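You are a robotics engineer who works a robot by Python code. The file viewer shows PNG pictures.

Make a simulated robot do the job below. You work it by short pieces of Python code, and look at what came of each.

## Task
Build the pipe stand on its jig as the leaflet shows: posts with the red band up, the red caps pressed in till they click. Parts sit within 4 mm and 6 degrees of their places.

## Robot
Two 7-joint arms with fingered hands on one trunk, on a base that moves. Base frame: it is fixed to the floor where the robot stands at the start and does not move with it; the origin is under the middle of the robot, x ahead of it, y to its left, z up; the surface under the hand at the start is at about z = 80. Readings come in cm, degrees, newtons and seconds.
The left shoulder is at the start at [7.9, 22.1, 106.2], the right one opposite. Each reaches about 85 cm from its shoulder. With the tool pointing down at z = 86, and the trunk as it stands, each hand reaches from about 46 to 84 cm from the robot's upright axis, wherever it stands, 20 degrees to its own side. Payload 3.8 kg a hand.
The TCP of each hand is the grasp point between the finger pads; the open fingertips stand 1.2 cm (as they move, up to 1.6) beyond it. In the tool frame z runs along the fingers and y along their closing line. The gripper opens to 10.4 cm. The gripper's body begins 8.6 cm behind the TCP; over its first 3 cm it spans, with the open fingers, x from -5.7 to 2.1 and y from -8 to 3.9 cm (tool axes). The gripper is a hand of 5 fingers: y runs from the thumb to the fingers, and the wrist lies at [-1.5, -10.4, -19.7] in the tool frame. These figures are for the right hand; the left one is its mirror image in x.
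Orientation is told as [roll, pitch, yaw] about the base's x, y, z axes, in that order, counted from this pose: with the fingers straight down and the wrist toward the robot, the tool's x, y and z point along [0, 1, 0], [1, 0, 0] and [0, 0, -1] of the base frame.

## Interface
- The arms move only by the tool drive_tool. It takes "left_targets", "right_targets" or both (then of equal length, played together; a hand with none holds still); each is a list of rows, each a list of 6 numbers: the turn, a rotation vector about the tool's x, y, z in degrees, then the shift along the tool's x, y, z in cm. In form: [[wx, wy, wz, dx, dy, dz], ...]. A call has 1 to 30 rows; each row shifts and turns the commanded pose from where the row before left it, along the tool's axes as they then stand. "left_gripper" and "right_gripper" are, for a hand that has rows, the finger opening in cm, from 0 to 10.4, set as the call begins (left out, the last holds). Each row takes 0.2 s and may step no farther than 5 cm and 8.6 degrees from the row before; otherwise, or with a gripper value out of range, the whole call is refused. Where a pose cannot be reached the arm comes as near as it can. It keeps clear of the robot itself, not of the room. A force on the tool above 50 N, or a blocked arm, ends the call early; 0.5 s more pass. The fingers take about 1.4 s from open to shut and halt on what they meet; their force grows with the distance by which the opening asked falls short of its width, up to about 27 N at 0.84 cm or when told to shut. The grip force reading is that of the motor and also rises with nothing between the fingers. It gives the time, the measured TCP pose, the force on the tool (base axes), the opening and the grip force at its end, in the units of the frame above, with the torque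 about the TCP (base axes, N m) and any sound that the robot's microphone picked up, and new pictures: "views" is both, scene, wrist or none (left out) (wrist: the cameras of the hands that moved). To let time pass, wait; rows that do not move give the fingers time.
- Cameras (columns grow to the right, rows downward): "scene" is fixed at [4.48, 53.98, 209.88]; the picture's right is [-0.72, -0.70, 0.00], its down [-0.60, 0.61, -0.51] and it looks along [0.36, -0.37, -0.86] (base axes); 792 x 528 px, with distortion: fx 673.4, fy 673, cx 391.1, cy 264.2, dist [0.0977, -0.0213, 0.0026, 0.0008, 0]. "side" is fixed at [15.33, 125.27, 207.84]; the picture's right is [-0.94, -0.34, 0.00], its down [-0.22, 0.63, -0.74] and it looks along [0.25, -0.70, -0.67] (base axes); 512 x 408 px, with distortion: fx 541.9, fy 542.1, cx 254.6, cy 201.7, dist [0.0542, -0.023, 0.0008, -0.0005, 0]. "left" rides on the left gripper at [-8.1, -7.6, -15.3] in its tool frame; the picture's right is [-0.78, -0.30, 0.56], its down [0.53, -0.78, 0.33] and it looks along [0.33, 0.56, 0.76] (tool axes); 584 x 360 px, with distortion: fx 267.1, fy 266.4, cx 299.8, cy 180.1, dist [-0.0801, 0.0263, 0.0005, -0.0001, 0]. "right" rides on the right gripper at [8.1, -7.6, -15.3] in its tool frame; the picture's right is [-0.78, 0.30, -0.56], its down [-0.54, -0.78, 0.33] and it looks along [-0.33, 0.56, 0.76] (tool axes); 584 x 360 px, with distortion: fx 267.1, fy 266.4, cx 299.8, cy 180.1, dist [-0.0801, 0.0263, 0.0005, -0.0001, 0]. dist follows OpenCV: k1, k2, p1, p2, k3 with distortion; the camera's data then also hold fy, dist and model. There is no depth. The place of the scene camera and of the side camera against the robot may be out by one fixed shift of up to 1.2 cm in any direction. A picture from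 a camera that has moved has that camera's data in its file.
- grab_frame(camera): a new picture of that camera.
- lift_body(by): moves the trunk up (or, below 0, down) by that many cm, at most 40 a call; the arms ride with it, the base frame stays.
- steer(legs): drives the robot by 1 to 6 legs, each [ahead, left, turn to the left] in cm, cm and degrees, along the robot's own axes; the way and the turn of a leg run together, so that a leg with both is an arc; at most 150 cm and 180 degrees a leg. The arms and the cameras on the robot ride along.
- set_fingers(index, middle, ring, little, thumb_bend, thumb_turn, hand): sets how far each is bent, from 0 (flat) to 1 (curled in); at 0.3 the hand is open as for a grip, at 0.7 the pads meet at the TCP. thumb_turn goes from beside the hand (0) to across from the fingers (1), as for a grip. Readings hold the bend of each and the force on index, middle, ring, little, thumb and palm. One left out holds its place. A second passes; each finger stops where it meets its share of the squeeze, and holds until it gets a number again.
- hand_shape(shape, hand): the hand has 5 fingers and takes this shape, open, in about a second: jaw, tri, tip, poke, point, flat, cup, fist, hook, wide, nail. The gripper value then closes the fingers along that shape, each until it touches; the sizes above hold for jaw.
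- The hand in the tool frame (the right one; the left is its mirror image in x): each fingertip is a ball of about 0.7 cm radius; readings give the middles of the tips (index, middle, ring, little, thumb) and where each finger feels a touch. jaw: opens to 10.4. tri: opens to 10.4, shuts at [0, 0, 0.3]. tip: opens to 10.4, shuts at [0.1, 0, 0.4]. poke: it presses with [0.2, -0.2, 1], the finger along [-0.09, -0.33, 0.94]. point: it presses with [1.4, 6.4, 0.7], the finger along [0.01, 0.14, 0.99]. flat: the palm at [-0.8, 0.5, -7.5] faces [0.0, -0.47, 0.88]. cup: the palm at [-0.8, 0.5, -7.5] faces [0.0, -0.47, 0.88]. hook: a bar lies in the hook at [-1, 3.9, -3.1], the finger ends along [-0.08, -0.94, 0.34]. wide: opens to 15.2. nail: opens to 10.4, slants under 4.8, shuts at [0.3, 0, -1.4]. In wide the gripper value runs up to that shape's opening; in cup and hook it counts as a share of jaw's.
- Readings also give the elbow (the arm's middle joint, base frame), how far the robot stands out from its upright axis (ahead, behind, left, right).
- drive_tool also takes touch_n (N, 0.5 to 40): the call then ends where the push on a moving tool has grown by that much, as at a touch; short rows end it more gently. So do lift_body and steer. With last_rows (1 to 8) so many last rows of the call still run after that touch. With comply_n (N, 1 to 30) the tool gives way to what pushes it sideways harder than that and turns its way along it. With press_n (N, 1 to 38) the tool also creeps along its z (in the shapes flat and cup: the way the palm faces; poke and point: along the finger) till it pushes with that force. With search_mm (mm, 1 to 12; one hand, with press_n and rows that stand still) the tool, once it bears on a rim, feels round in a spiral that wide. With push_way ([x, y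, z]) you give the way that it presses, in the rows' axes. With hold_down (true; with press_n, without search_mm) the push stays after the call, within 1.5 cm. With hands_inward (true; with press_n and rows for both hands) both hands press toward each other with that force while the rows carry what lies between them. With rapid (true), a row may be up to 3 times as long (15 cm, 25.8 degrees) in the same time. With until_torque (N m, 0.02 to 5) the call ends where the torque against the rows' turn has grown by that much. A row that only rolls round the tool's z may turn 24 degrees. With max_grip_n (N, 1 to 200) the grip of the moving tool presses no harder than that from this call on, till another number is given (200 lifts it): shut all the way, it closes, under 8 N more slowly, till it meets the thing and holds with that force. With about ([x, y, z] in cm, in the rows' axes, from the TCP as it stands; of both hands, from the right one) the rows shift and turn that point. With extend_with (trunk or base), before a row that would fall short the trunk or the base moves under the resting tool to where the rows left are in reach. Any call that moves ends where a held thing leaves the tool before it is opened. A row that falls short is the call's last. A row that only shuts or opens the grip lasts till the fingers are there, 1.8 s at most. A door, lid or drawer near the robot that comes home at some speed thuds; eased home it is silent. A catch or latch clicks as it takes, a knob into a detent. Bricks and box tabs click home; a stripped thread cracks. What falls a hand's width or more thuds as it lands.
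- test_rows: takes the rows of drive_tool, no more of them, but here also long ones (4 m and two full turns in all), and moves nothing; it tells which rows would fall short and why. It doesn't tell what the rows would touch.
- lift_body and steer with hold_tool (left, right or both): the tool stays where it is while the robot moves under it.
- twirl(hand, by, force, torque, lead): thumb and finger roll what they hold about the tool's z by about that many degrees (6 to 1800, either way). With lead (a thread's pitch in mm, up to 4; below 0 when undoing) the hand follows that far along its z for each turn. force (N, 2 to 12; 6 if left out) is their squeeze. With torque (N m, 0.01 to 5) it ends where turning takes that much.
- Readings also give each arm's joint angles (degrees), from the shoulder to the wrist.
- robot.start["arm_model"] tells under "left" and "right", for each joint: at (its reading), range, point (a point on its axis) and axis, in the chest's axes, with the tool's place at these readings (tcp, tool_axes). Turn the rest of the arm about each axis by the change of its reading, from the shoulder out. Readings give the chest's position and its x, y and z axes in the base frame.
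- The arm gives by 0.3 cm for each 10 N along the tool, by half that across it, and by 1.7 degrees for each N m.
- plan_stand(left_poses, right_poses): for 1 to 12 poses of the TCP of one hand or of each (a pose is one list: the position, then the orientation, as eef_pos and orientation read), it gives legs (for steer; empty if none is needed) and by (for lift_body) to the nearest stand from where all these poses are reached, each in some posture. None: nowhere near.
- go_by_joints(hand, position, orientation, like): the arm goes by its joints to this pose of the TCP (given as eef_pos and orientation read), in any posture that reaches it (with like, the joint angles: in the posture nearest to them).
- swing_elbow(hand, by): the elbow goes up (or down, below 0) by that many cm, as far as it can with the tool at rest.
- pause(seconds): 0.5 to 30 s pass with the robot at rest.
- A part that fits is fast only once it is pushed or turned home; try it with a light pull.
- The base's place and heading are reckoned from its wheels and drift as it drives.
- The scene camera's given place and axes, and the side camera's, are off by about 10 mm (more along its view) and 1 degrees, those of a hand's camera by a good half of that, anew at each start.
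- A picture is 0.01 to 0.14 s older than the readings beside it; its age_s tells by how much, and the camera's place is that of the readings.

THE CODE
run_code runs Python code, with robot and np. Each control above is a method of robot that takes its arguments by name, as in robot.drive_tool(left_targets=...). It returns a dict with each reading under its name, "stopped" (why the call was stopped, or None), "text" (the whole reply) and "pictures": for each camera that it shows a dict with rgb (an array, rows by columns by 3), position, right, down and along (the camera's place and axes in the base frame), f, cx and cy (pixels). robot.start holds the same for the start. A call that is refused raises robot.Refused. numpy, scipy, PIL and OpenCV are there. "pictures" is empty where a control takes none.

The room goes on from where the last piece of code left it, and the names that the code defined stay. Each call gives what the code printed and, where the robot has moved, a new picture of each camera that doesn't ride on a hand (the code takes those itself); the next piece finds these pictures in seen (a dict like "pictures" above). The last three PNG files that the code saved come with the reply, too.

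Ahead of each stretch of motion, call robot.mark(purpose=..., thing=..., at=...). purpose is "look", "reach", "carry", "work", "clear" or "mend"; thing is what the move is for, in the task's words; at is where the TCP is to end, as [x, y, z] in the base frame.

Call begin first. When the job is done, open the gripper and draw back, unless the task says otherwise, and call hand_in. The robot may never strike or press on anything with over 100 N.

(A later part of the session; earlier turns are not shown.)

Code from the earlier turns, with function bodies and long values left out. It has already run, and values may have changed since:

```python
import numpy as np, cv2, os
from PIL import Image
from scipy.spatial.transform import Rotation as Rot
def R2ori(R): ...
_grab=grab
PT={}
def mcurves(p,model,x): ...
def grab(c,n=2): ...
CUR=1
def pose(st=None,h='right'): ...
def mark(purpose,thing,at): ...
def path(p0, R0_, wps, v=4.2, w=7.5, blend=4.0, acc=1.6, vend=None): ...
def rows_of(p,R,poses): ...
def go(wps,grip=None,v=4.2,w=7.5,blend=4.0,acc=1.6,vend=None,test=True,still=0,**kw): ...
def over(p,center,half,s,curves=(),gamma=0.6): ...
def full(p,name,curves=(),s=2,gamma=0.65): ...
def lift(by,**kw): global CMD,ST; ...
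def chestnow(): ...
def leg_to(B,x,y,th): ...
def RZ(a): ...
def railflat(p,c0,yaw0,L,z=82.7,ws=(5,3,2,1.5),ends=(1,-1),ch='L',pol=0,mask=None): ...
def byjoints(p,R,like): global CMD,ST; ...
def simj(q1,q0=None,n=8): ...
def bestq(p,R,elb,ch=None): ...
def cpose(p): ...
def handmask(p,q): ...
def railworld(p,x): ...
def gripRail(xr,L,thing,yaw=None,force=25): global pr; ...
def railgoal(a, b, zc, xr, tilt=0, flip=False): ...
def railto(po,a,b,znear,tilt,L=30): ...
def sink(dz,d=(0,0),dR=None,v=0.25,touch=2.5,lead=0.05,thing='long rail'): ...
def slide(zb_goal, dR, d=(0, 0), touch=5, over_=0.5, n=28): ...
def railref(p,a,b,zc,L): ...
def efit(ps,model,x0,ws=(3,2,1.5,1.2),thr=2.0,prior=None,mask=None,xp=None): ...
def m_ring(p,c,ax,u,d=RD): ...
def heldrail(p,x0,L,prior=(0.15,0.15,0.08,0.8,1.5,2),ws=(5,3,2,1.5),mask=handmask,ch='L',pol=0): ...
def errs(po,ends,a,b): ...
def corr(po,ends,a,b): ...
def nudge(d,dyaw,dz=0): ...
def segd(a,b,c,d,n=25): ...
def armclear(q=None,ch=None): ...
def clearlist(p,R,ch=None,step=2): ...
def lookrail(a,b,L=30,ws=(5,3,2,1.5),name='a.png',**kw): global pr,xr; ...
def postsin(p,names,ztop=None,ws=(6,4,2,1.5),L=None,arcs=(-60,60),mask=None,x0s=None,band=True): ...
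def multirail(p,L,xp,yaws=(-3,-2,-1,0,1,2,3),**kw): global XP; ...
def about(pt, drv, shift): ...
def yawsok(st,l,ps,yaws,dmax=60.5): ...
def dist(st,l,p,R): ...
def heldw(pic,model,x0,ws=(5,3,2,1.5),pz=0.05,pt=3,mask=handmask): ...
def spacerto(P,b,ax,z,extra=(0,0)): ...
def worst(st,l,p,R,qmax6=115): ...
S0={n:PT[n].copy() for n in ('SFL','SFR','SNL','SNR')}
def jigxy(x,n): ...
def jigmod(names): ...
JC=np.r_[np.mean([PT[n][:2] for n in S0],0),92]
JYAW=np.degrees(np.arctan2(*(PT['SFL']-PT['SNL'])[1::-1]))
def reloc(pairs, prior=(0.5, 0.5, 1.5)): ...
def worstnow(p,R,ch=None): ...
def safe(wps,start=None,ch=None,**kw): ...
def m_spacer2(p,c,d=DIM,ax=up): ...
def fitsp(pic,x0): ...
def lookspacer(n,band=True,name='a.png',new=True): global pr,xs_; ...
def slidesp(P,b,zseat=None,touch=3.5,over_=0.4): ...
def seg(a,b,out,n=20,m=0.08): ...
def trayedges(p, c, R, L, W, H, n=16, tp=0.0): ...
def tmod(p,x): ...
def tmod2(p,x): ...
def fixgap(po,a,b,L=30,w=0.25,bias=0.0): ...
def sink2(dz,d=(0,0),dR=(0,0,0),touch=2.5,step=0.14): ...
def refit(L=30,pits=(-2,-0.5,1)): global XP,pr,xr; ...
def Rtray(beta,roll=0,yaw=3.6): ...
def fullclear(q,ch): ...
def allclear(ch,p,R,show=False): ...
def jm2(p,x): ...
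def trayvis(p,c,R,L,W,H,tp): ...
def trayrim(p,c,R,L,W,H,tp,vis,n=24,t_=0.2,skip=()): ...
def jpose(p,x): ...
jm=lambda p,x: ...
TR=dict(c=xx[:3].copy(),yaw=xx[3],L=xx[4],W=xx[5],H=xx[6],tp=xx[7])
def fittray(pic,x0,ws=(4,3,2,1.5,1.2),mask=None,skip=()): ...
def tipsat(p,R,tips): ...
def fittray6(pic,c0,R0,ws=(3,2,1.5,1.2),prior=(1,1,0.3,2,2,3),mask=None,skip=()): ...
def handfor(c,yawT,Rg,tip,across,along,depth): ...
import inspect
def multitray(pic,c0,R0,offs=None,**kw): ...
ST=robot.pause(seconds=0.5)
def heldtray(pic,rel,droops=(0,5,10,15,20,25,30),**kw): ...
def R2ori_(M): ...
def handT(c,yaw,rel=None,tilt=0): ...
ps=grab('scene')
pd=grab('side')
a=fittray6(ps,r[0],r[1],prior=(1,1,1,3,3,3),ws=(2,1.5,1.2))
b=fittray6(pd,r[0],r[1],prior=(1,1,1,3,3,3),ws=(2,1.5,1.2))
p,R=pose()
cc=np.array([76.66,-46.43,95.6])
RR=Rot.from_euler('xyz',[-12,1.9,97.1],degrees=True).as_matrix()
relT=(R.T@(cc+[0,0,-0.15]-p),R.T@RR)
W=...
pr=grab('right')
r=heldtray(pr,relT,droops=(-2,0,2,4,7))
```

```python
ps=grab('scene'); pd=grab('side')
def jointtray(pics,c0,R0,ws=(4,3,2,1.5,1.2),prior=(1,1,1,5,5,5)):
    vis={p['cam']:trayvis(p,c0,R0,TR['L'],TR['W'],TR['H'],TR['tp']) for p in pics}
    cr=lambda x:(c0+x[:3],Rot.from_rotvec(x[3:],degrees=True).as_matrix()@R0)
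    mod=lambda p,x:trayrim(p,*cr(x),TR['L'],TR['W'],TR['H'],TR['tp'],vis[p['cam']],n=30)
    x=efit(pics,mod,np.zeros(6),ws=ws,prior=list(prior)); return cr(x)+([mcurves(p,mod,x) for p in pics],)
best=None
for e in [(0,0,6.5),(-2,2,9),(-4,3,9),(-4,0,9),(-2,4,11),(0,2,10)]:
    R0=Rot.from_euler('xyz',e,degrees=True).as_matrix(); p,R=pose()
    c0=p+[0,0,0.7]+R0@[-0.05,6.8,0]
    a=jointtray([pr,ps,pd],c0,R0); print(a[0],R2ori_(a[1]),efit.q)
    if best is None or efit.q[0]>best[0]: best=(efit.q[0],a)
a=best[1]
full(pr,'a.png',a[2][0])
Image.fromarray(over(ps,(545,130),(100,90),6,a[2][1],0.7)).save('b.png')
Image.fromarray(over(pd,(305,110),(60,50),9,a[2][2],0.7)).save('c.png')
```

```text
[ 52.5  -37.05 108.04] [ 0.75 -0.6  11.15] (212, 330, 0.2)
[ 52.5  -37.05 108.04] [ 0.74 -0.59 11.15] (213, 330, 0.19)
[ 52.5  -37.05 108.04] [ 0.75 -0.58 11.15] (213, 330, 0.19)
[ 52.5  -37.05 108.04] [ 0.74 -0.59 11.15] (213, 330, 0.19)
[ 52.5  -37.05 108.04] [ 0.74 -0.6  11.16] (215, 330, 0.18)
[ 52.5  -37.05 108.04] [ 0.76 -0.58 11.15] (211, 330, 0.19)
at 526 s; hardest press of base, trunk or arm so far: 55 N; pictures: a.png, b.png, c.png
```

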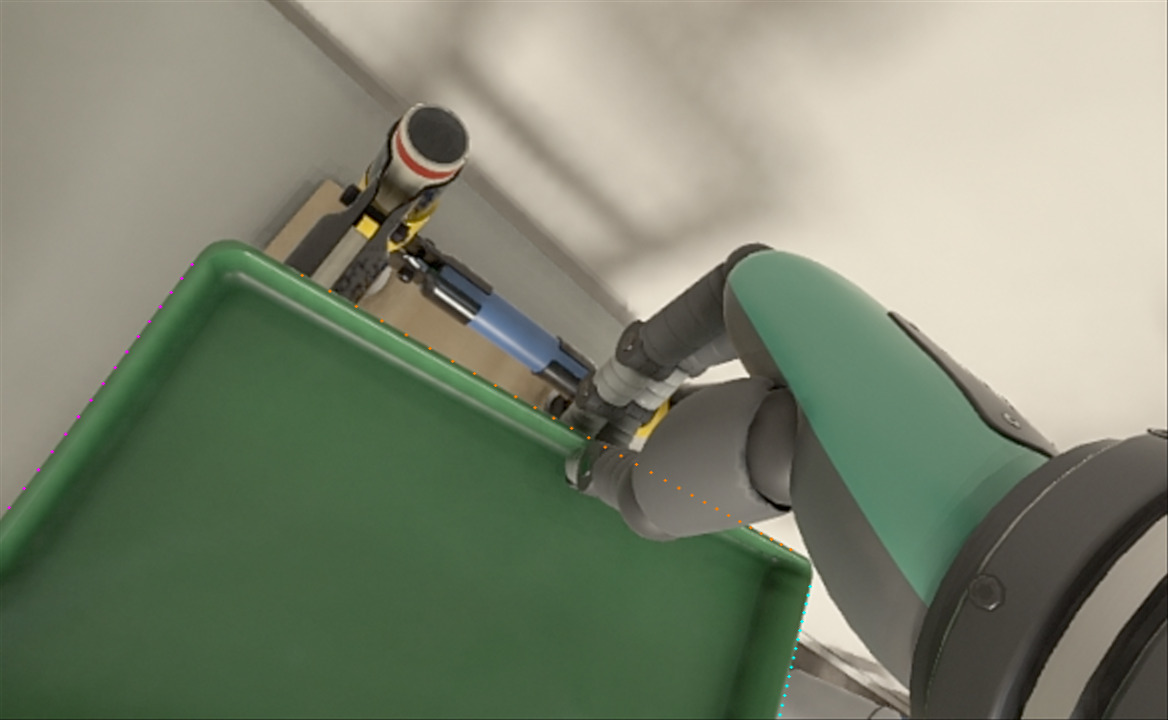

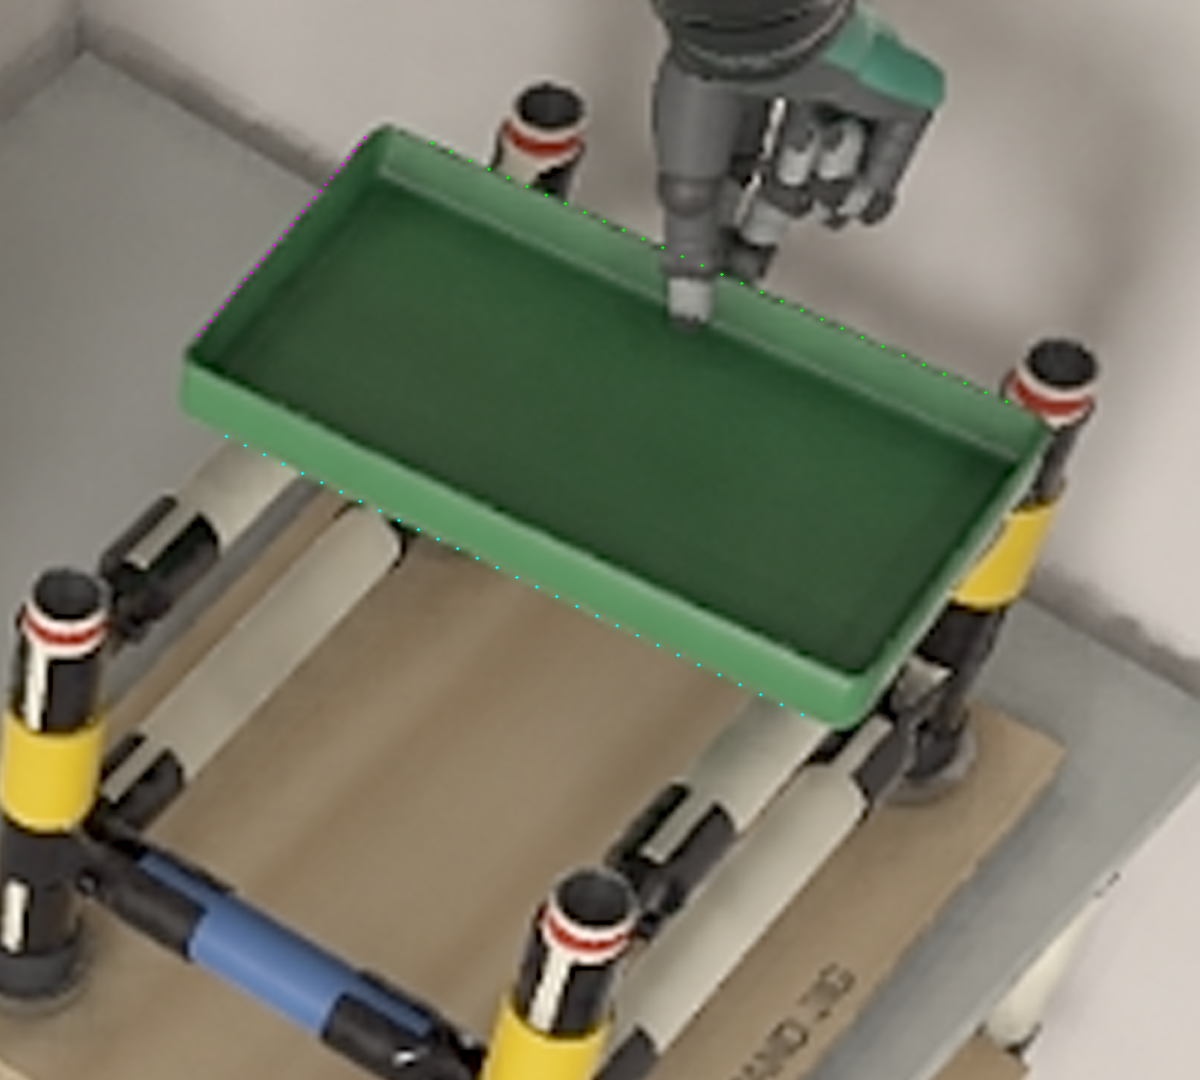

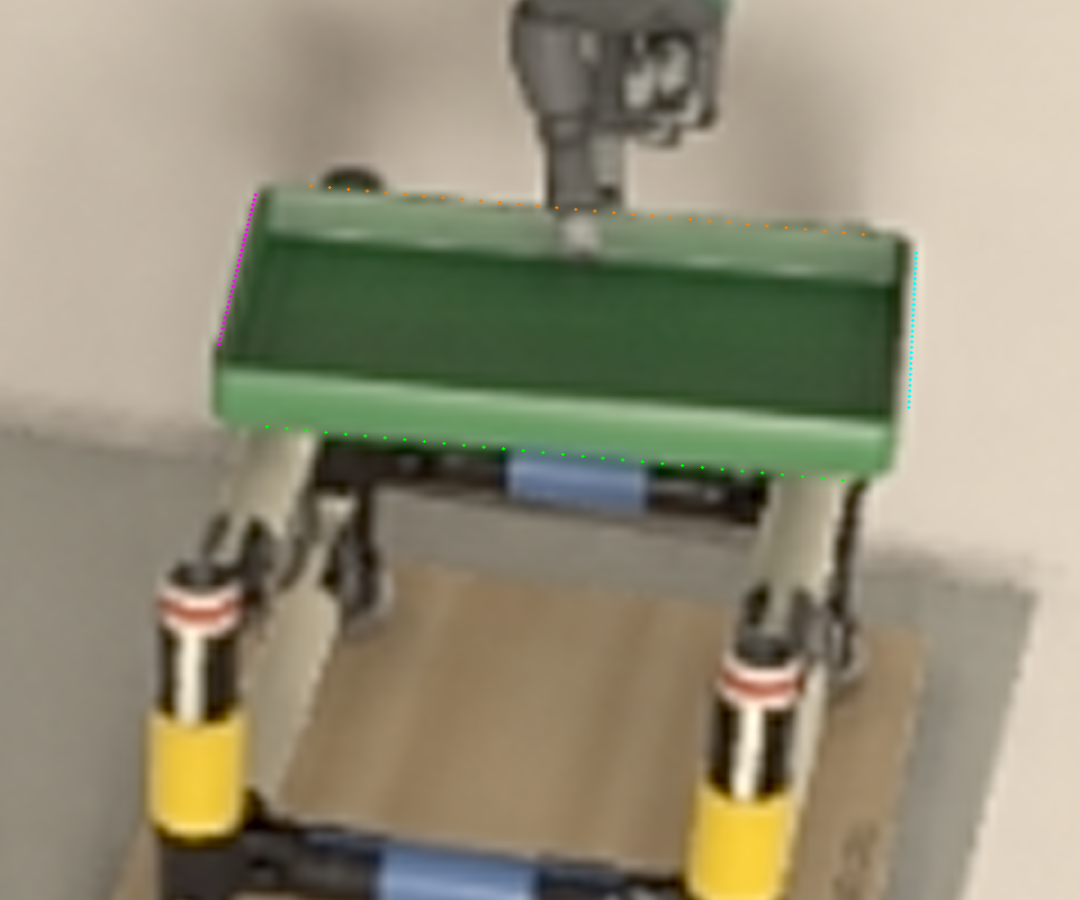

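```python
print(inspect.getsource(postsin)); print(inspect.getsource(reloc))
for pic in (ps,pd):
    try: print(postsin(pic,['SFL','SFR','SNL','SNR']))
    except Exception as e: print('err',e)
print(postsin(pr,['SFR']))
print({n:PT[n][:2] for n in S0})
p,R=pose(); relT=(R.T@(a[0]-p),R.T@a[1])
H1=handT([JC[0],JC[1],105.8],JYAW); H2=handT([JC[0],JC[1],103.4],JYAW)
print(H1[0],R2ori(H1[1]))
print(robot.test_rows(right_targets=rows_of(p,R,path(p,R,[H1,H2],1,2,0.5,0.5,None)))['text'])
print([ (j['range']) for j in robot.start['arm_model']['right']['joints']] if 'joints' in robot.start['arm_model']['right'] else robot.start['arm_model']['right'])
print(allclear(chestnow(),*H2,True))
```

```text
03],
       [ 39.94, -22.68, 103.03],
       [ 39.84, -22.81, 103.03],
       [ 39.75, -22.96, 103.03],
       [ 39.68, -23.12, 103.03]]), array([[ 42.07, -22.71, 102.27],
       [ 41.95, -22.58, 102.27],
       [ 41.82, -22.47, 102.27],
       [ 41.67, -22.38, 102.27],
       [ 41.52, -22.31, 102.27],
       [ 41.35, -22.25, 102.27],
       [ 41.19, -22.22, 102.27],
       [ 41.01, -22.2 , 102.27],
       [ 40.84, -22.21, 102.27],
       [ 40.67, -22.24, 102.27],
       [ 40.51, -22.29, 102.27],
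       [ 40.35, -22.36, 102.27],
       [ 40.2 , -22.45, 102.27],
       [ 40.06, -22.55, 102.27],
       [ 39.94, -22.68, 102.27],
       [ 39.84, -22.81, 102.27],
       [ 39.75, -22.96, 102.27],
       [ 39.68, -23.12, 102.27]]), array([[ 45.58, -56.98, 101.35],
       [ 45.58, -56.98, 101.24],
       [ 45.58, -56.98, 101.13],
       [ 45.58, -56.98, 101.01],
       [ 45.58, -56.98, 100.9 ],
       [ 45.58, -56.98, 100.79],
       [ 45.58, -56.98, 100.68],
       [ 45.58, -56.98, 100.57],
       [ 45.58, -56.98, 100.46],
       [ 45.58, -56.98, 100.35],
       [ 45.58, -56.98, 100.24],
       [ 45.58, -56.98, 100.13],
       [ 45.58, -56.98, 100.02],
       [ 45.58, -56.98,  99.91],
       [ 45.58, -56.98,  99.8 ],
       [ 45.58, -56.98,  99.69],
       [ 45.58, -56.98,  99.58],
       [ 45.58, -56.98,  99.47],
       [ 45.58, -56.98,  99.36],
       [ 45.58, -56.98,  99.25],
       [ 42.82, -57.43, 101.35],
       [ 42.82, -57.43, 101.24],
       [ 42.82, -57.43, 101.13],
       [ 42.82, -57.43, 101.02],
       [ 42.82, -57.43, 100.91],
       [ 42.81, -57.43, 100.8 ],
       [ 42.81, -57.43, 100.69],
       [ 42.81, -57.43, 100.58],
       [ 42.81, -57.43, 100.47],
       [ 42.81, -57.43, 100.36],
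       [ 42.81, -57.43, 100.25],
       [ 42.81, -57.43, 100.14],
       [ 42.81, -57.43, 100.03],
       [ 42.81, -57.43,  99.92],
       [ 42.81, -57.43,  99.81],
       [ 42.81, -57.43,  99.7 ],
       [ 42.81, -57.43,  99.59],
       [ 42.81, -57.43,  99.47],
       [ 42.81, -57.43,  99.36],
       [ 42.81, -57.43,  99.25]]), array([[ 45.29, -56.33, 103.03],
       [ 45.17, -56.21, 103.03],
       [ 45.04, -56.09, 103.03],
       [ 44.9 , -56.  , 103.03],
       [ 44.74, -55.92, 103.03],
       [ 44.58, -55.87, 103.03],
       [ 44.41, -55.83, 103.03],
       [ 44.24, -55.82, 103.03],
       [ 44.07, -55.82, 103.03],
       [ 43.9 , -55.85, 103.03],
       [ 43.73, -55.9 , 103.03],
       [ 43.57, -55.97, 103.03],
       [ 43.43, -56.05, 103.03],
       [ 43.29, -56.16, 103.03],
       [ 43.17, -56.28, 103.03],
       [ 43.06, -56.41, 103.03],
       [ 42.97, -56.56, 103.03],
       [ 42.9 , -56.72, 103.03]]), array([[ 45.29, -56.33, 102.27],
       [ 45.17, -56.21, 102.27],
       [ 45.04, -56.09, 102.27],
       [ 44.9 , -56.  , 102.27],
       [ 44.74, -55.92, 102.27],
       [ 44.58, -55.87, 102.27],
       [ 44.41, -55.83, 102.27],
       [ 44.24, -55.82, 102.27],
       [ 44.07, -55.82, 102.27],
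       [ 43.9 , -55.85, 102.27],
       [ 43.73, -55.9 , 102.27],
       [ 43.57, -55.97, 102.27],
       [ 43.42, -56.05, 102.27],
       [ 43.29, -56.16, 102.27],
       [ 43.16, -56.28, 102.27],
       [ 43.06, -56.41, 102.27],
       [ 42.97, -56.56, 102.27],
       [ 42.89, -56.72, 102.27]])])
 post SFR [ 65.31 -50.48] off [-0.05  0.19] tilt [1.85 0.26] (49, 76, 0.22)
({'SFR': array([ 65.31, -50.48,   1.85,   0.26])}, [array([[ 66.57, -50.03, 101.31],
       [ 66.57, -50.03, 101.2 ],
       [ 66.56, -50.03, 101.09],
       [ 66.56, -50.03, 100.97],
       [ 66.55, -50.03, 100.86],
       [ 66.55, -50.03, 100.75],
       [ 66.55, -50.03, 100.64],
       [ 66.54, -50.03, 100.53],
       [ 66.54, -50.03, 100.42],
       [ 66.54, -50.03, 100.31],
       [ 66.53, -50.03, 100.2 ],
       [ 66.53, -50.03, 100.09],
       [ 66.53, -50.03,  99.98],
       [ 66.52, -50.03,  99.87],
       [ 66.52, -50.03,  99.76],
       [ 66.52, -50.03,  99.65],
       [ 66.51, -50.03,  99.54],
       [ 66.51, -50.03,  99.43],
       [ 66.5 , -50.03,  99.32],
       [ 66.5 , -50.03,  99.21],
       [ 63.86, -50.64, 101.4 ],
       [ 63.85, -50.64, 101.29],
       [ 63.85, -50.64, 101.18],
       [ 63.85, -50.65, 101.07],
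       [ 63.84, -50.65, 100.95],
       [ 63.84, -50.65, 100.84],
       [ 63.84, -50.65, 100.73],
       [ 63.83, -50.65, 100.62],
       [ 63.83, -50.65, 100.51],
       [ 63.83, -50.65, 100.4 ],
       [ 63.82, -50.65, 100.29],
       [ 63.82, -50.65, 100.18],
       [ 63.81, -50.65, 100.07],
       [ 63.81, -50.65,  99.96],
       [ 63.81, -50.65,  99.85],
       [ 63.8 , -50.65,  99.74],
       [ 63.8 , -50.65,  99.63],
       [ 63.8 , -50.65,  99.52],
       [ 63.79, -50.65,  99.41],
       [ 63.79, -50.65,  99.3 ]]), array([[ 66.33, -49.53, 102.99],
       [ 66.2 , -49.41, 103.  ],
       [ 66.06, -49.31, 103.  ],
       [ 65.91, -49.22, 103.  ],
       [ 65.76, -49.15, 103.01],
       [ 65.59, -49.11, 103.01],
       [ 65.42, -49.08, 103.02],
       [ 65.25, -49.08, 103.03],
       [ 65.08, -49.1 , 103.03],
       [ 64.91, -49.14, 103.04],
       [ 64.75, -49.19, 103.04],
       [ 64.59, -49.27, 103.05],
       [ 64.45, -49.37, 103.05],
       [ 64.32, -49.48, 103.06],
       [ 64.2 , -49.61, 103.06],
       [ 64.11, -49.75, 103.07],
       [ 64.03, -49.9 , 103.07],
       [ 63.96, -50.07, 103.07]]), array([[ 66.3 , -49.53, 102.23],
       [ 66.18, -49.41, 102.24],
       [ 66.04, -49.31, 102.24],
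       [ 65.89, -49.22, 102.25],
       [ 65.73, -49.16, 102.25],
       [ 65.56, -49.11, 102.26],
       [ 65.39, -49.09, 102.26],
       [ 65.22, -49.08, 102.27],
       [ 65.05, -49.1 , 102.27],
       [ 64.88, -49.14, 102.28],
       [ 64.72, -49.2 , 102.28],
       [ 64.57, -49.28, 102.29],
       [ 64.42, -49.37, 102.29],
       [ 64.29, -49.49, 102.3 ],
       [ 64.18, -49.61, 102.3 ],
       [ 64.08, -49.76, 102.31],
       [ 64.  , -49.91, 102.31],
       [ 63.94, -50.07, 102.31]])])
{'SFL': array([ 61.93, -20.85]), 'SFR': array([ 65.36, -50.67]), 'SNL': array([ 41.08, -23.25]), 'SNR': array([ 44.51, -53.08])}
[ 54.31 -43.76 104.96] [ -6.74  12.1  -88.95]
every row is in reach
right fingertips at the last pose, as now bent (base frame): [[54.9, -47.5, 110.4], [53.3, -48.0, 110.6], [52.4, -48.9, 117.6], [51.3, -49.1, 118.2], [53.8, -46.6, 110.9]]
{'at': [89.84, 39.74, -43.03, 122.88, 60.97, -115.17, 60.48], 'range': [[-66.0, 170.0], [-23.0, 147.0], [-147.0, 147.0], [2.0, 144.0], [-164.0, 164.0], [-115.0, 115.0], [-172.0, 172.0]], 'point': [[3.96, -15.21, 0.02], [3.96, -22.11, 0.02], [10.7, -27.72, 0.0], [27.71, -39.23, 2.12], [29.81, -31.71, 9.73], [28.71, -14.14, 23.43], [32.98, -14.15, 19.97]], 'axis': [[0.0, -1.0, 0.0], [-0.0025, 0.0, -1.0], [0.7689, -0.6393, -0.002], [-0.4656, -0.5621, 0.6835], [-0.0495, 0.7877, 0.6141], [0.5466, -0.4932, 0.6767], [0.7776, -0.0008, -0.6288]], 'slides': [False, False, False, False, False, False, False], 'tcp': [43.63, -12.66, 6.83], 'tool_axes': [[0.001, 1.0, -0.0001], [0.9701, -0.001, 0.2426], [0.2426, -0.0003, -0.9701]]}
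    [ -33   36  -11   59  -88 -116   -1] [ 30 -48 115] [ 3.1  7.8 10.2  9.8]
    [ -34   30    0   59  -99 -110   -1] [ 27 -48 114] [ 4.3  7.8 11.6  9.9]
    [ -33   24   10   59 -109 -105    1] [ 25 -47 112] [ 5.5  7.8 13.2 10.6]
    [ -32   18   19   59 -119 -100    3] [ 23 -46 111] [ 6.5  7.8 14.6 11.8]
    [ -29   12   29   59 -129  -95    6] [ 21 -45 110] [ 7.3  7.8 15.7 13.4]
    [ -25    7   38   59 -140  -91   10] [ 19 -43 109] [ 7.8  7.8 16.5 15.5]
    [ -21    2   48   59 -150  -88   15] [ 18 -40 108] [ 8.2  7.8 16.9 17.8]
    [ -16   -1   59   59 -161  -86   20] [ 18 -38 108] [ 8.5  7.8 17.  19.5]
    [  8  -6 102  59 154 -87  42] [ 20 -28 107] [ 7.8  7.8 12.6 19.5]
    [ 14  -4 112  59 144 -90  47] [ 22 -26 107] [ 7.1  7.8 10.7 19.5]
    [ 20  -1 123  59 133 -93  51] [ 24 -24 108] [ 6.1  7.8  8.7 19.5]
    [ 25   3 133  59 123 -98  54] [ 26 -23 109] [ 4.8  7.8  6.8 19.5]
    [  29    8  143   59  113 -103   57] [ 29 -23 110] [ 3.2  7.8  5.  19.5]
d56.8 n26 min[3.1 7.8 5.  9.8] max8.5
at 526 s; hardest press of base, trunk or arm so far: 55 N; pictures: scene, side
```

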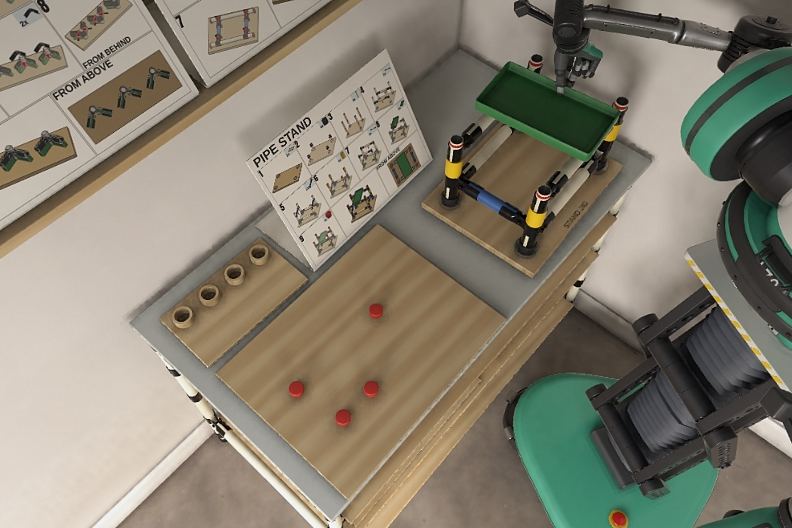

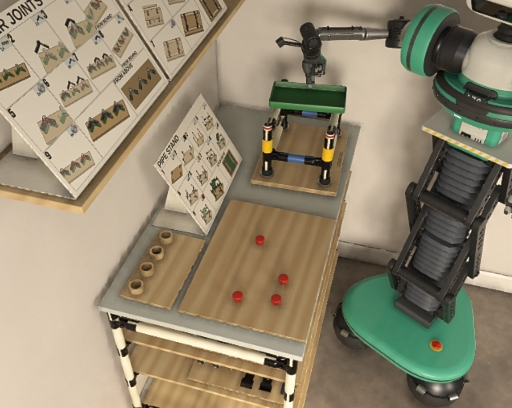

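```python
print(H1[0],R2ori(H1[1])); print(H2[0],R2ori(H2[1]))
print(pose(), chestnow())
rows=rows_of(p,R,path(p,R,[H1,H2],1,2,0.5,0.5,None)); print(np.round(rows,2))
```

```text
[ 54.31 -43.76 104.96] [ -6.74  12.1  -88.95]
[ 54.31 -43.76 102.56] [ -6.74  12.1  -88.95]
(array([ 54.13, -43.73, 107.11]), array([[ 0.26,  0.95,  0.14],
       [-0.93,  0.29, -0.24],
       [-0.27, -0.06,  0.96]])) (array([[ 0.41, -0.91,  0.  ],
       [ 0.91,  0.41,  0.  ],
       [-0.  ,  0.  ,  1.  ]]), array([ -2.97, -25.77, 136.2 ]))
[[ 0.12 -0.07 -0.94  0.13  0.06 -0.41]
 [ 0.24 -0.14 -1.88  0.26  0.12 -0.82]
 [ 0.2  -0.12 -1.6   0.26  0.12 -0.84]
 [ 0.03 -0.02 -0.22  0.25  0.08 -0.9 ]
 [ 0.    0.    0.    0.25  0.07 -0.91]
 [ 0.    0.    0.    0.12  0.04 -0.46]]
at 526 s; hardest press of base, trunk or arm so far: 55 N; pictures: none, as the robot has not moved
```

```python
R0=np.array([[0,1,0],[1,0,0],[0,0,-1.]])
print(pose())
import types,dis
def gl(code):
    s={i.argval for i in dis.get_instructions(code) if i.opname=='LOAD_GLOBAL'}
    for k in code.co_consts:
        if isinstance(k,types.CodeType): s|=gl(k)
    return s
G_=globals(); use={}
for n_,f_ in list(G_.items()):
    if isinstance(f_,types.FunctionType) and f_.__globals__ is G_:
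        for g_ in gl(f_.__code__):
            if g_ in G_ and not callable(G_[g_]) and not isinstance(G_[g_],types.ModuleType): use.setdefault(g_,[]).append(n_)
for k_,v_ in use.items(): print(k_,v_[:5])
```

```text
(array([ 54.13, -43.73, 107.11]), array([[ 0.99,  0.1 , -0.13],
       [ 0.12, -0.97,  0.21],
       [-0.11, -0.22, -0.97]]))
CUR ['grab', 'pose', 'toreck', 'chestnow', 'chestw']
R0 ['ori2R', 'R2ori']
up ['camRt', 'm_sock', 'mod', 'measure', 'align']
CAL ['camRt', 'BA']
STAND ['camRt', 'BA', 'pose', 'toreck', 'chestnow']
robot ['_grab', 'mark', 'drive', 'go', 'tryp']
OBS ['add', 'BA', 'measure', 'addobs']
SAMEZ ['BA']
PT ['BA', 'measure', 'addobs', 'pick', 'lookfoot']
KNOWN ['BA']
cams ['BA']
AMn ['fk', 'ik_all']
GEO ['ik_all']
SW ['ik_all']
TASK ['rep']
u ['mod']
keep ['mod']
MOD ['measure']
ST ['pose', 'drive', 'pick', 'reck', 'lift']
CMD ['drive']
LOG ['drive']
pr ['pick', 'lookfoot', 'placefoot', 'lookpost', 'carrypost']
ch ['lookfoot', 'lookpost', 'carrypost']
DIM ['heldpost', 'lookpost', 'fitpost', 'carrypost', 'postsin']
xh ['lookpost', 'carrypost']
ZF ['lookpost', 'carrypost', 'setpost', 'slidesp']
M_ ['cpose']
MOUNT ['cpose']
HM ['handmask']
FLIP ['railworld', 'gripRail', 'railgoal']
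XP ['heldrail']
ZLOW ['postsin']
ZT ['postsin', 'jigmod', 'slidesp']
RD ['lookrail', 'railto', 'slide']
xr ['lookrail', 'railto', 'slide', 'refit']
rel ['railto']
xs_ ['lookspacer']
S0 ['jigxy', 'fullclear']
C0 ['jigxy']
ZR ['fullclear']
VIS ['jm']
keepv ['jm2']
ptr1 ['jpose']
ptr2 ['jpose']
TR ['fittray', 'fittray6', 'jointtray']
Rt ['tipsat']
xT2 ['tipsat']
relT ['handT']
at 526 s; hardest press of base, trunk or arm so far: 55 N; pictures: none, as the robot has not moved
```

```python
p,R=pose()
aT=jointtray([pr,ps,pd],a[0],a[1]); print(aT[0],R2ori_(aT[1]),efit.q)
for pic in (pr,ps,pd):
    b=jointtray([pic],aT[0],aT[1],ws=(2,1.5,1.2),prior=(1,1,0.1,0.5,0.5,2)); print(pic['cam'],b[0],R2ori_(b[1]),efit.q)
for pic in (ps,pd):
    _=postsin(pic,['SFL','SFR','SNL','SNR'],ws=(1.5,1.2),L=(0,0))
_=postsin(pr,['SFR'],L=(0,0))
relT=(R.T@(aT[0]-p),R.T@aT[1])
H1=handT([JC[0],JC[1],105.8],JYAW); H2=handT([JC[0],JC[1],103.4],JYAW)
print(H1[0],R2ori(H1[1]))
print(robot.test_rows(right_targets=rows_of(p,R,path(p,R,[H1,H2],1,2,0.5,0.5,None)))['text'])
print(allclear(chestnow(),*H2,True))
```

```text
[ 52.5  -37.05 108.04] [ 0.76 -0.58 11.15] (213, 330, 0.2)
right [ 52.49 -37.03 108.01] [ 0.25 -0.74 11.12] (47, 120, 0.1)
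scene [ 52.55 -37.07 108.04] [ 0.76 -0.15 10.86] (86, 90, 0.09)
side [ 52.73 -37.26 107.89] [ 0.4  -0.08 11.22] (98, 120, 0.2)
 post SFL [ 61.99 -20.76] off [0.05 0.09] tilt [ 0.1  -0.16] (22, 36, 0.35)
 post SFR [ 65.35 -50.61] off [-0.01  0.06] tilt [ 0.07 -0.17] (24, 36, 0.38)
 post SNL [ 41.08 -23.17] off [0.   0.08] tilt [ 0.1  -0.23] (28, 36, 0.23)
 post SNR [ 44.65 -53.02] off [0.14 0.06] tilt [ 0.08 -0.16] (21, 36, 0.35)
 post SFL [ 61.69 -21.07] off [-0.25 -0.22] tilt [ 0.02 -0.05] (14, 36, 0.53)
 post SFR [ 65.36 -50.67] off [0. 0.] tilt [0. 0.] (0, 36, None)
 post SNL [ 40.99 -22.92] off [-0.1   0.33] tilt [ 0.   -0.02] (18, 36, 0.02)
 post SNR [ 44.51 -53.08] off [0. 0.] tilt [0. 0.] (0, 36, None)
 post SFR [ 65.31 -50.48] off [-0.05  0.19] tilt [ 0.09 -0.17] (32, 36, 0.1)
[ 54.31 -43.76 104.96] [ -6.72  12.09 -88.95]
every row is in reach
right fingertips at the last pose, as now bent (base frame): [[53.1, -46.4, 101.9], [51.6, -46.6, 102.1], [50.7, -47.1, 109.2], [49.5, -47.1, 109.8], [52.3, -45.3, 102.3]]
    [ 130   33  116  114 -160  -23   67] [ 43 -21 150] [21.7 20.1 37.8 20.7]
    [154  41 113 114 142 -26 114] [ 42 -31 154] [21.7 20.1 42.  20.7]
    [168  45 109 114 123 -33 128] [ 42 -36 154] [21.7 20.1 43.4 20.7]
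    [ -59   33   64  114   46 -113  121] [ 28 -56 123] [16.4 20.1 17.4  1.6]
    [  14    7   81  114  -43 -115   50] [ 28 -27 109] [ 7.6 20.1  5.6 20.8]
    [  25    6   85  114  -53 -108   43] [ 29 -22 110] [ 6.7 20.1  4.6 20.8]
    [  35    6   90  114  -61 -100   37] [ 31 -18 113] [ 7.6 20.1  5.7 20.8]
    [ 46   6  94 114 -69 -91  33] [ 33 -15 116] [10.1 20.1  8.4 20.8]
    [ 56   7  99 114 -76 -82  30] [ 34 -12 120] [13.3 20.1 12.  20.8]
    [ 67   9 103 114 -83 -73  29] [ 36 -11 124] [16.8 20.1 16.1 20.8]
    [ 77  12 107 114 -90 -63  28] [ 38 -10 129] [19.8 20.1 20.3 20.8]
    [ 88  15 110 114 -98 -54  29] [ 39 -10 134] [21.7 20.1 24.4 20.7]
    [  98   19  113  114 -107  -44   31] [ 41 -12 139] [21.7 20.1 28.2 20.7]
    [ 108   23  115  114 -118  -35   37] [ 42 -14 143] [21.7 20.1 31.8 20.7]
    [ 119   28  116  114 -135  -28   48] [ 43 -17 147] [21.7 20.1 35.  20.7]
d38.7 n30 min[ 6.7 20.1  4.6  1.6] max21.7
at 526 s; hardest press of base, trunk or arm so far: 55 N; pictures: scene, side
```

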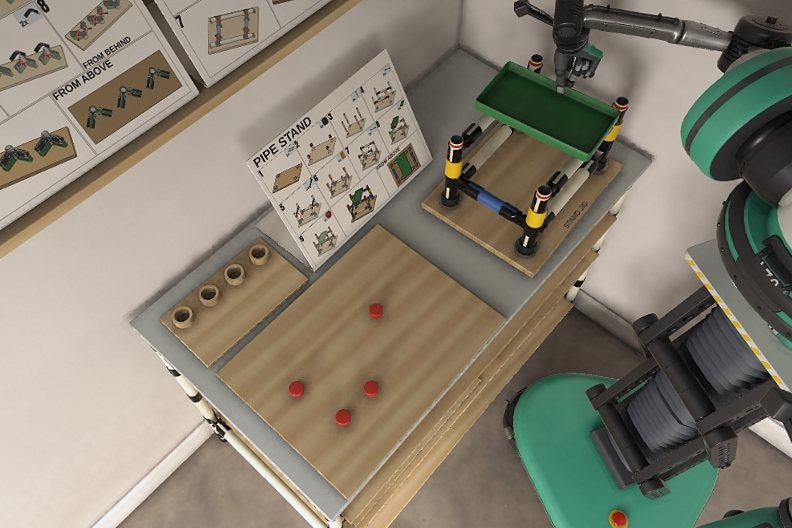

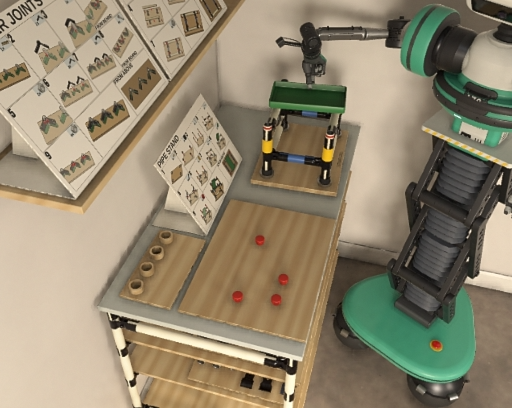

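```python
TG=np.array([53.26,-36.9])
H1=handT([TG[0],TG[1],105.6],JYAW)
mark('carry','green tray',handT([TG[0],TG[1],103.6],JYAW)[0])
go([H1],v=0.9,w=1.5,acc=0.4)
print(fullclear(ST['right_joint angles'],chestnow()))
def looktray():
    global pr,ps,pd,aT,relT
    pr=grab('right'); ps=grab('scene'); pd=grab('side'); p,R=pose()
    aT=jointtray([pr,ps,pd],p+R@relT[0],R@relT[1]); print('joint',aT[0],R2ori_(aT[1]),efit.q)
    for pic in (pr,ps):
        b=jointtray([pic],aT[0],aT[1],ws=(2,1.5,1.2),prior=(1,1,0.1,0.5,0.5,2)); print(pic['cam'],b[0],R2ori_(b[1]),efit.q)
    relT=(R.T@(aT[0]-p),R.T@aT[1])
    full(pr,'a.png',aT[2][0])
    Image.fromarray(over(ps,(545,135),(100,90),6,aT[2][1],0.7)).save('b.png')
    Image.fromarray(over(pd,(305,115),(60,50),9,aT[2][2],0.7)).save('c.png')
looktray(); _=postsin(pr,['SFR'],L=(0,0))
```

```text
t 527.4 p [ 54.2  -43.68 104.71] ori [ -6.5   12.5  -88.65] F [-0.5, -0.4, -2.0] T [-0.07, 0.02, 0.02] w 0.0 g 27.1 ff [13.1, 8.7, 0.0, 0.0, 21.9, 0.0] el [25.45, -57.58, 123.95] q [-60.9, 33.4, 67.7, 116.1, 48.8, -114.5, 120.3] |  ['hardest press of base, trunk or arm so far: 55 N', 'stops so far: 2']
   meas-cmd [ 0.05  0.15  0.28  0.08 -0.1   0.19]
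[17.68 22.26 17.99  1.27]
joint [ 54.04 -36.91 105.57] [ 1.3  -1.11  0.42] (198, 330, 0.2)
right [ 54.17 -36.86 105.57] [ 0.99 -1.07 -0.6 ] (27, 120, 0.2)
scene [ 54.1  -36.9  105.57] [ 1.37 -1.    0.23] (87, 90, 0.01)
 post SFR [ 65.42 -50.48] off [0.06 0.18] tilt [0.09 0.01] (32, 36, 0.1)
at 527 s; hardest press of base, trunk or arm so far: 55 N; pictures: scene, side, a.png, b.png, c.png
```

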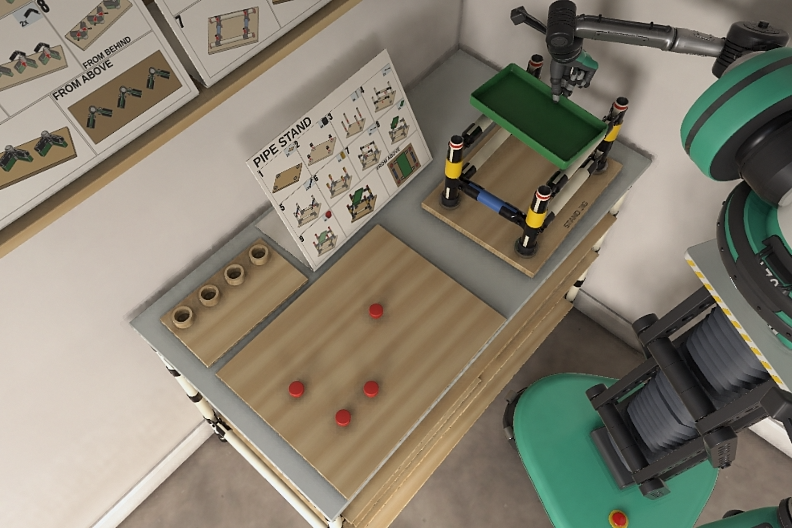

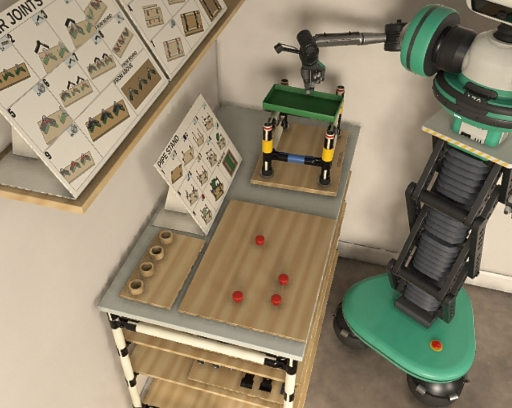

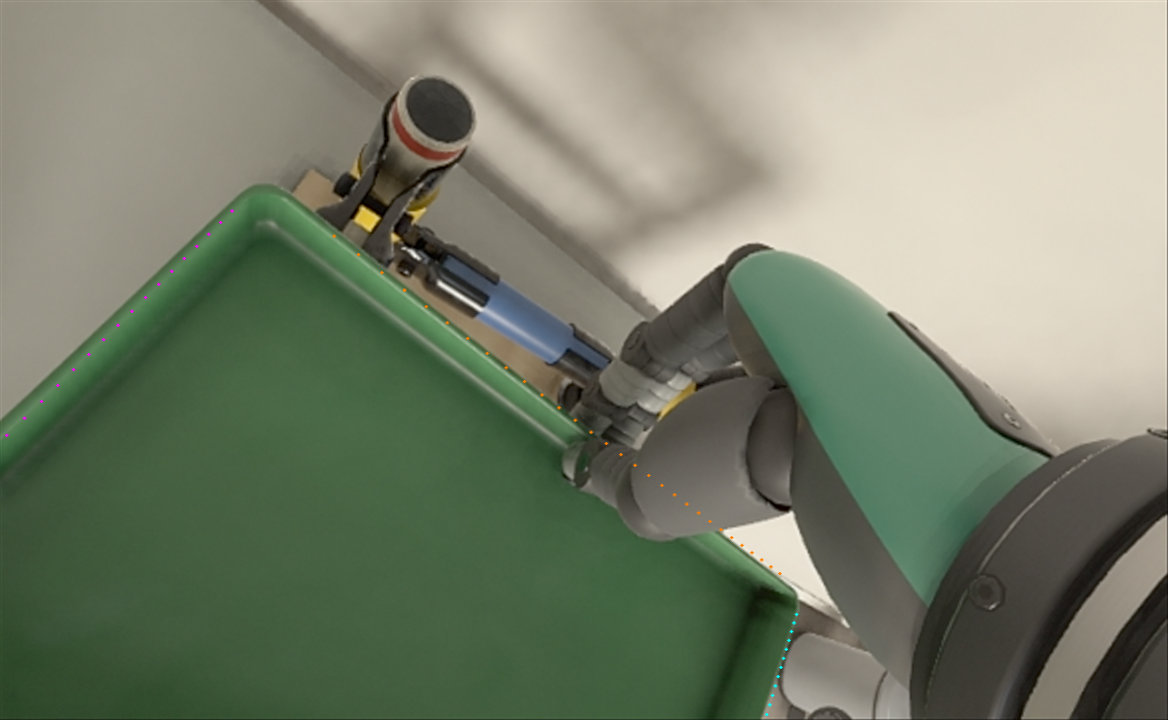

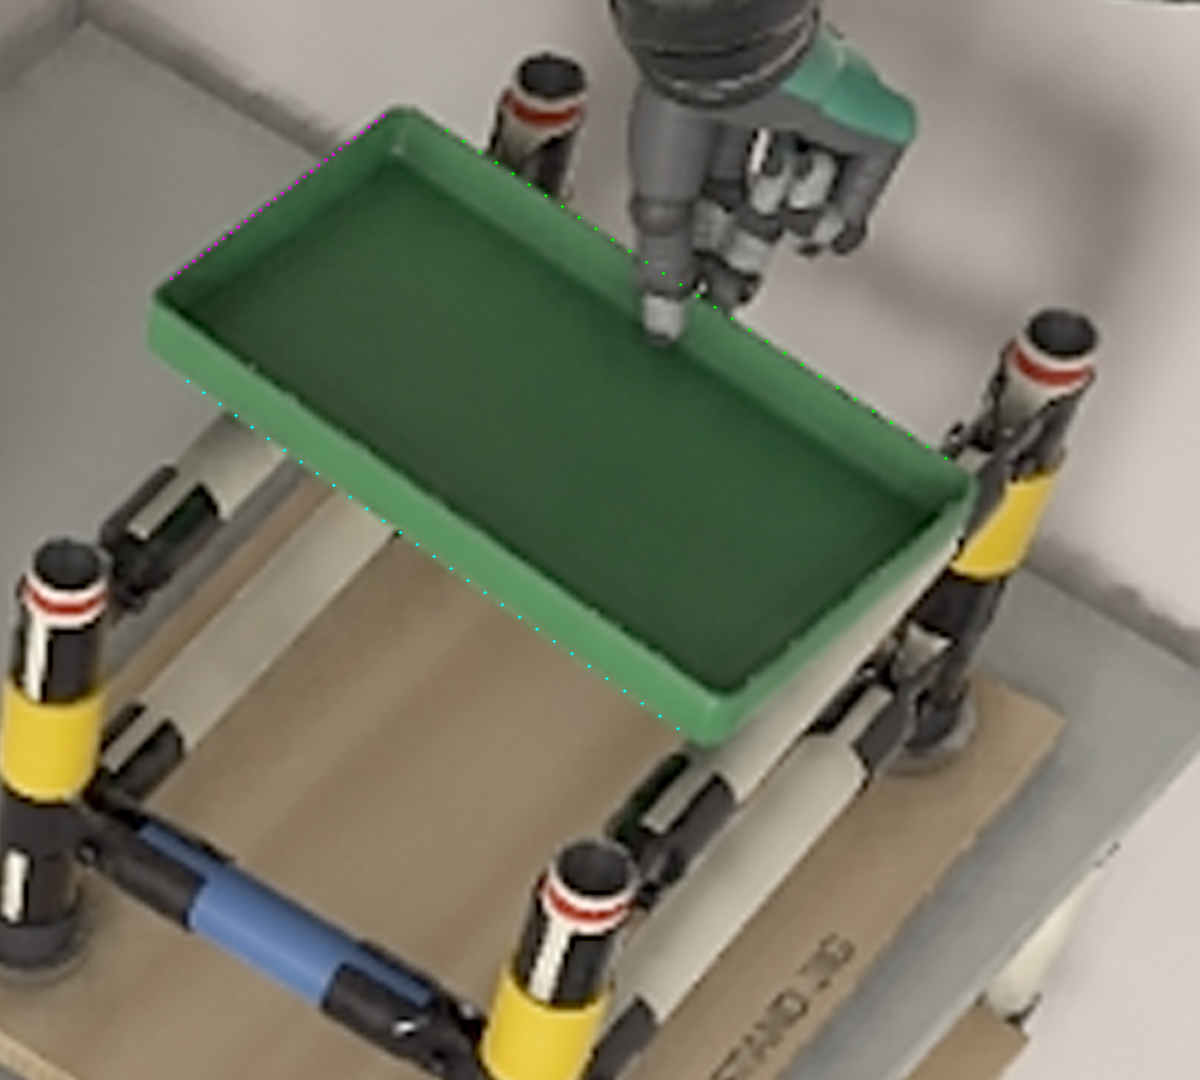

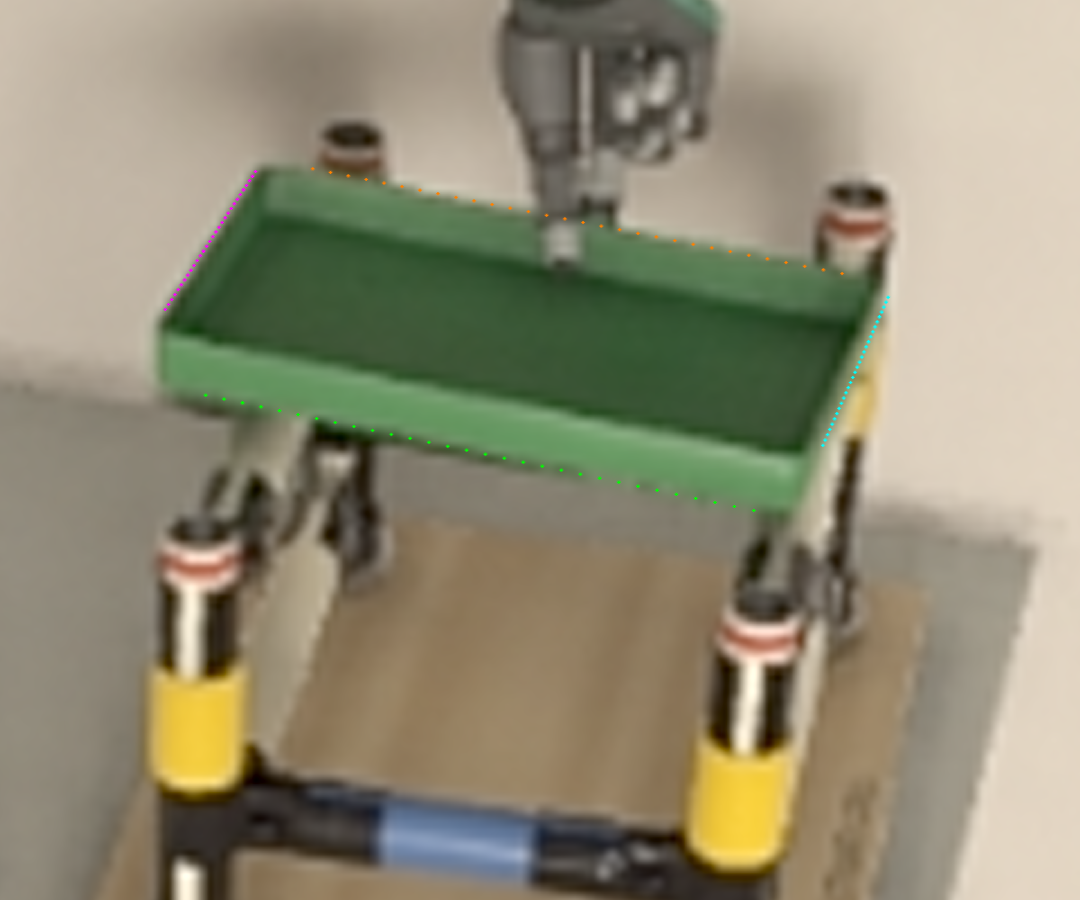

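```python
def quickyaw(n=5,dt=0.25):
    global aT
    for i in range(n):
        pic=_grab('scene',1); pic['cam']='scene'; pic['stand']=CUR
        best=None
        for dy in (0,-4,4):
            b=jointtray([pic],aT[0]+RZ(dy)@[0,6.8,0]-[0,6.8,0],RZ(dy)@aT[1],ws=(3,2,1.5,1.2),prior=(1,1,0.1,2,2,5))
            if best is None or efit.q[0]>best[0]: best=(efit.q[0],b)
        print(best[1][0],R2ori_(best[1][1]),best[0])
for k_ in range(3):
    ST=robot.pause(seconds=0.5); print(ST['t'],ST['right_finger forces'],ST['right_fingertips'][:2],ST['right_fingertips'][4],ST.get('right_mean force')); quickyaw(1)
```

```text
527.9 [14.9, 9.8, 0.0, 0.0, 24.8, 0.0] [[0.84, 0.58, 0.4], [-0.87, 0.59, 0.29]] [0.11, -0.61, 0.26] [0.56, 0.3, -1.13]
[ 53.91 -36.84 105.57] [ 1.18 -0.71  3.09] 87
528.4 [14.9, 10.1, 0.1, 0.0, 25.0, 0.1] [[0.84, 0.58, 0.4], [-0.87, 0.59, 0.29]] [0.11, -0.61, 0.26] [-0.21, -0.32, -1.41]
[ 53.89 -36.85 105.57] [ 1.13 -0.82  3.15] 87
528.9 [13.9, 10.4, 0.0, 0.0, 24.2, 0.0] [[0.65, 0.59, 0.34], [-1.1, 0.48, 0.31]] [-0.08, -0.57, 0.27] [-0.29, -0.01, -1.72]
[ 53.83 -36.94 105.57] [1.39 0.24 2.3 ] 87
at 529 s; hardest press of base, trunk or arm so far: 55 N; pictures: scene, side
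```

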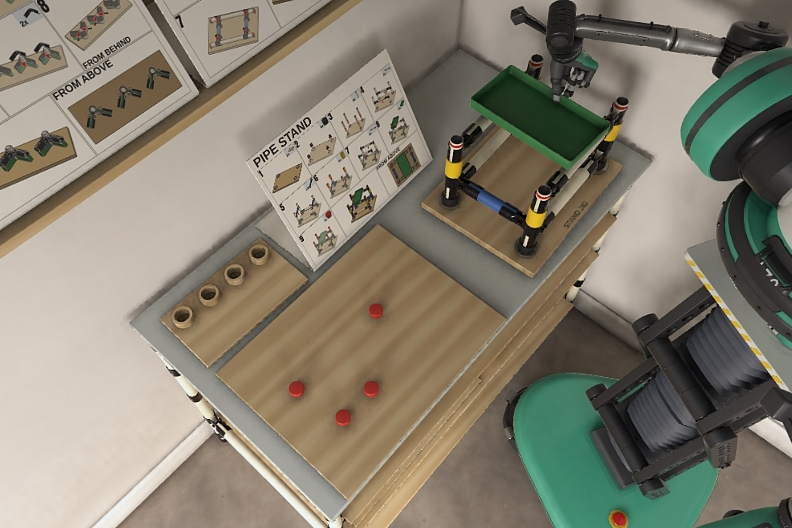

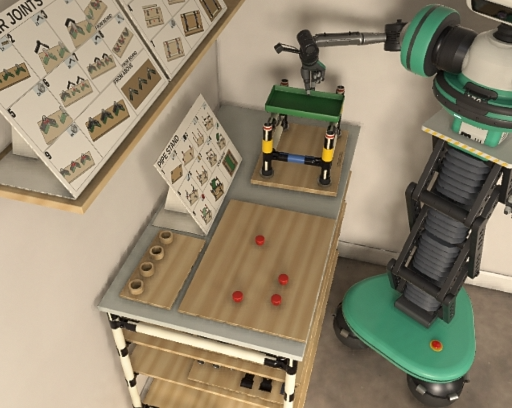

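```python
p,R=pose()
cc=np.array([53.86,-36.9,105.57]); RR=Rot.from_euler('xyz',[1.2,-0.5,2.8],degrees=True).as_matrix()
relT=(R.T@(cc-p),R.T@RR)
Ha=handT([TG[0],TG[1],105.3],JYAW); Hb=handT([TG[0],TG[1],104.3],JYAW)
go([Ha,Hb],v=0.4,w=1.0,acc=0.25,blend=0.2,touch_n=4,still=3)
print(fullclear(ST['right_joint angles'],chestnow()),ST.get('right_mean force'))
looktray()
```

```text
t 531.6 p [ 54.19 -43.9  103.51] ori [ -7.2   11.3  -85.55] F [-0.8, 0.1, -2.2] T [-0.13, 0.04, -0.06] w 0.0 g 26.8 ff [14.0, 10.9, 0.0, 0.1, 24.5, 0.0] el [25.44, -57.95, 124.44] q [-63.1, 34.0, 65.8, 116.2, 48.3, -111.9, 119.0] |  ['hardest press of base, trunk or arm so far: 55 N', 'stops so far: 2']
   meas-cmd [ 0.19 -0.1   0.2   0.08  0.12 -0.33]
[17.54 21.11 18.4   1.02] [-0.65, -0.32, -1.79]
joint [ 53.29 -37.02 104.26] [ 0.54 -1.44  8.  ] (181, 330, 0.18)
right [ 53.28 -36.94 104.24] [-0.13 -1.66  7.68] (47, 120, 0.1)
scene [ 53.12 -37.04 104.25] [ 0.54 -1.46  7.99] (87, 90, 0.09)
at 532 s; hardest press of base, trunk or arm so far: 55 N; pictures: scene, side, a.png, b.png, c.png
```

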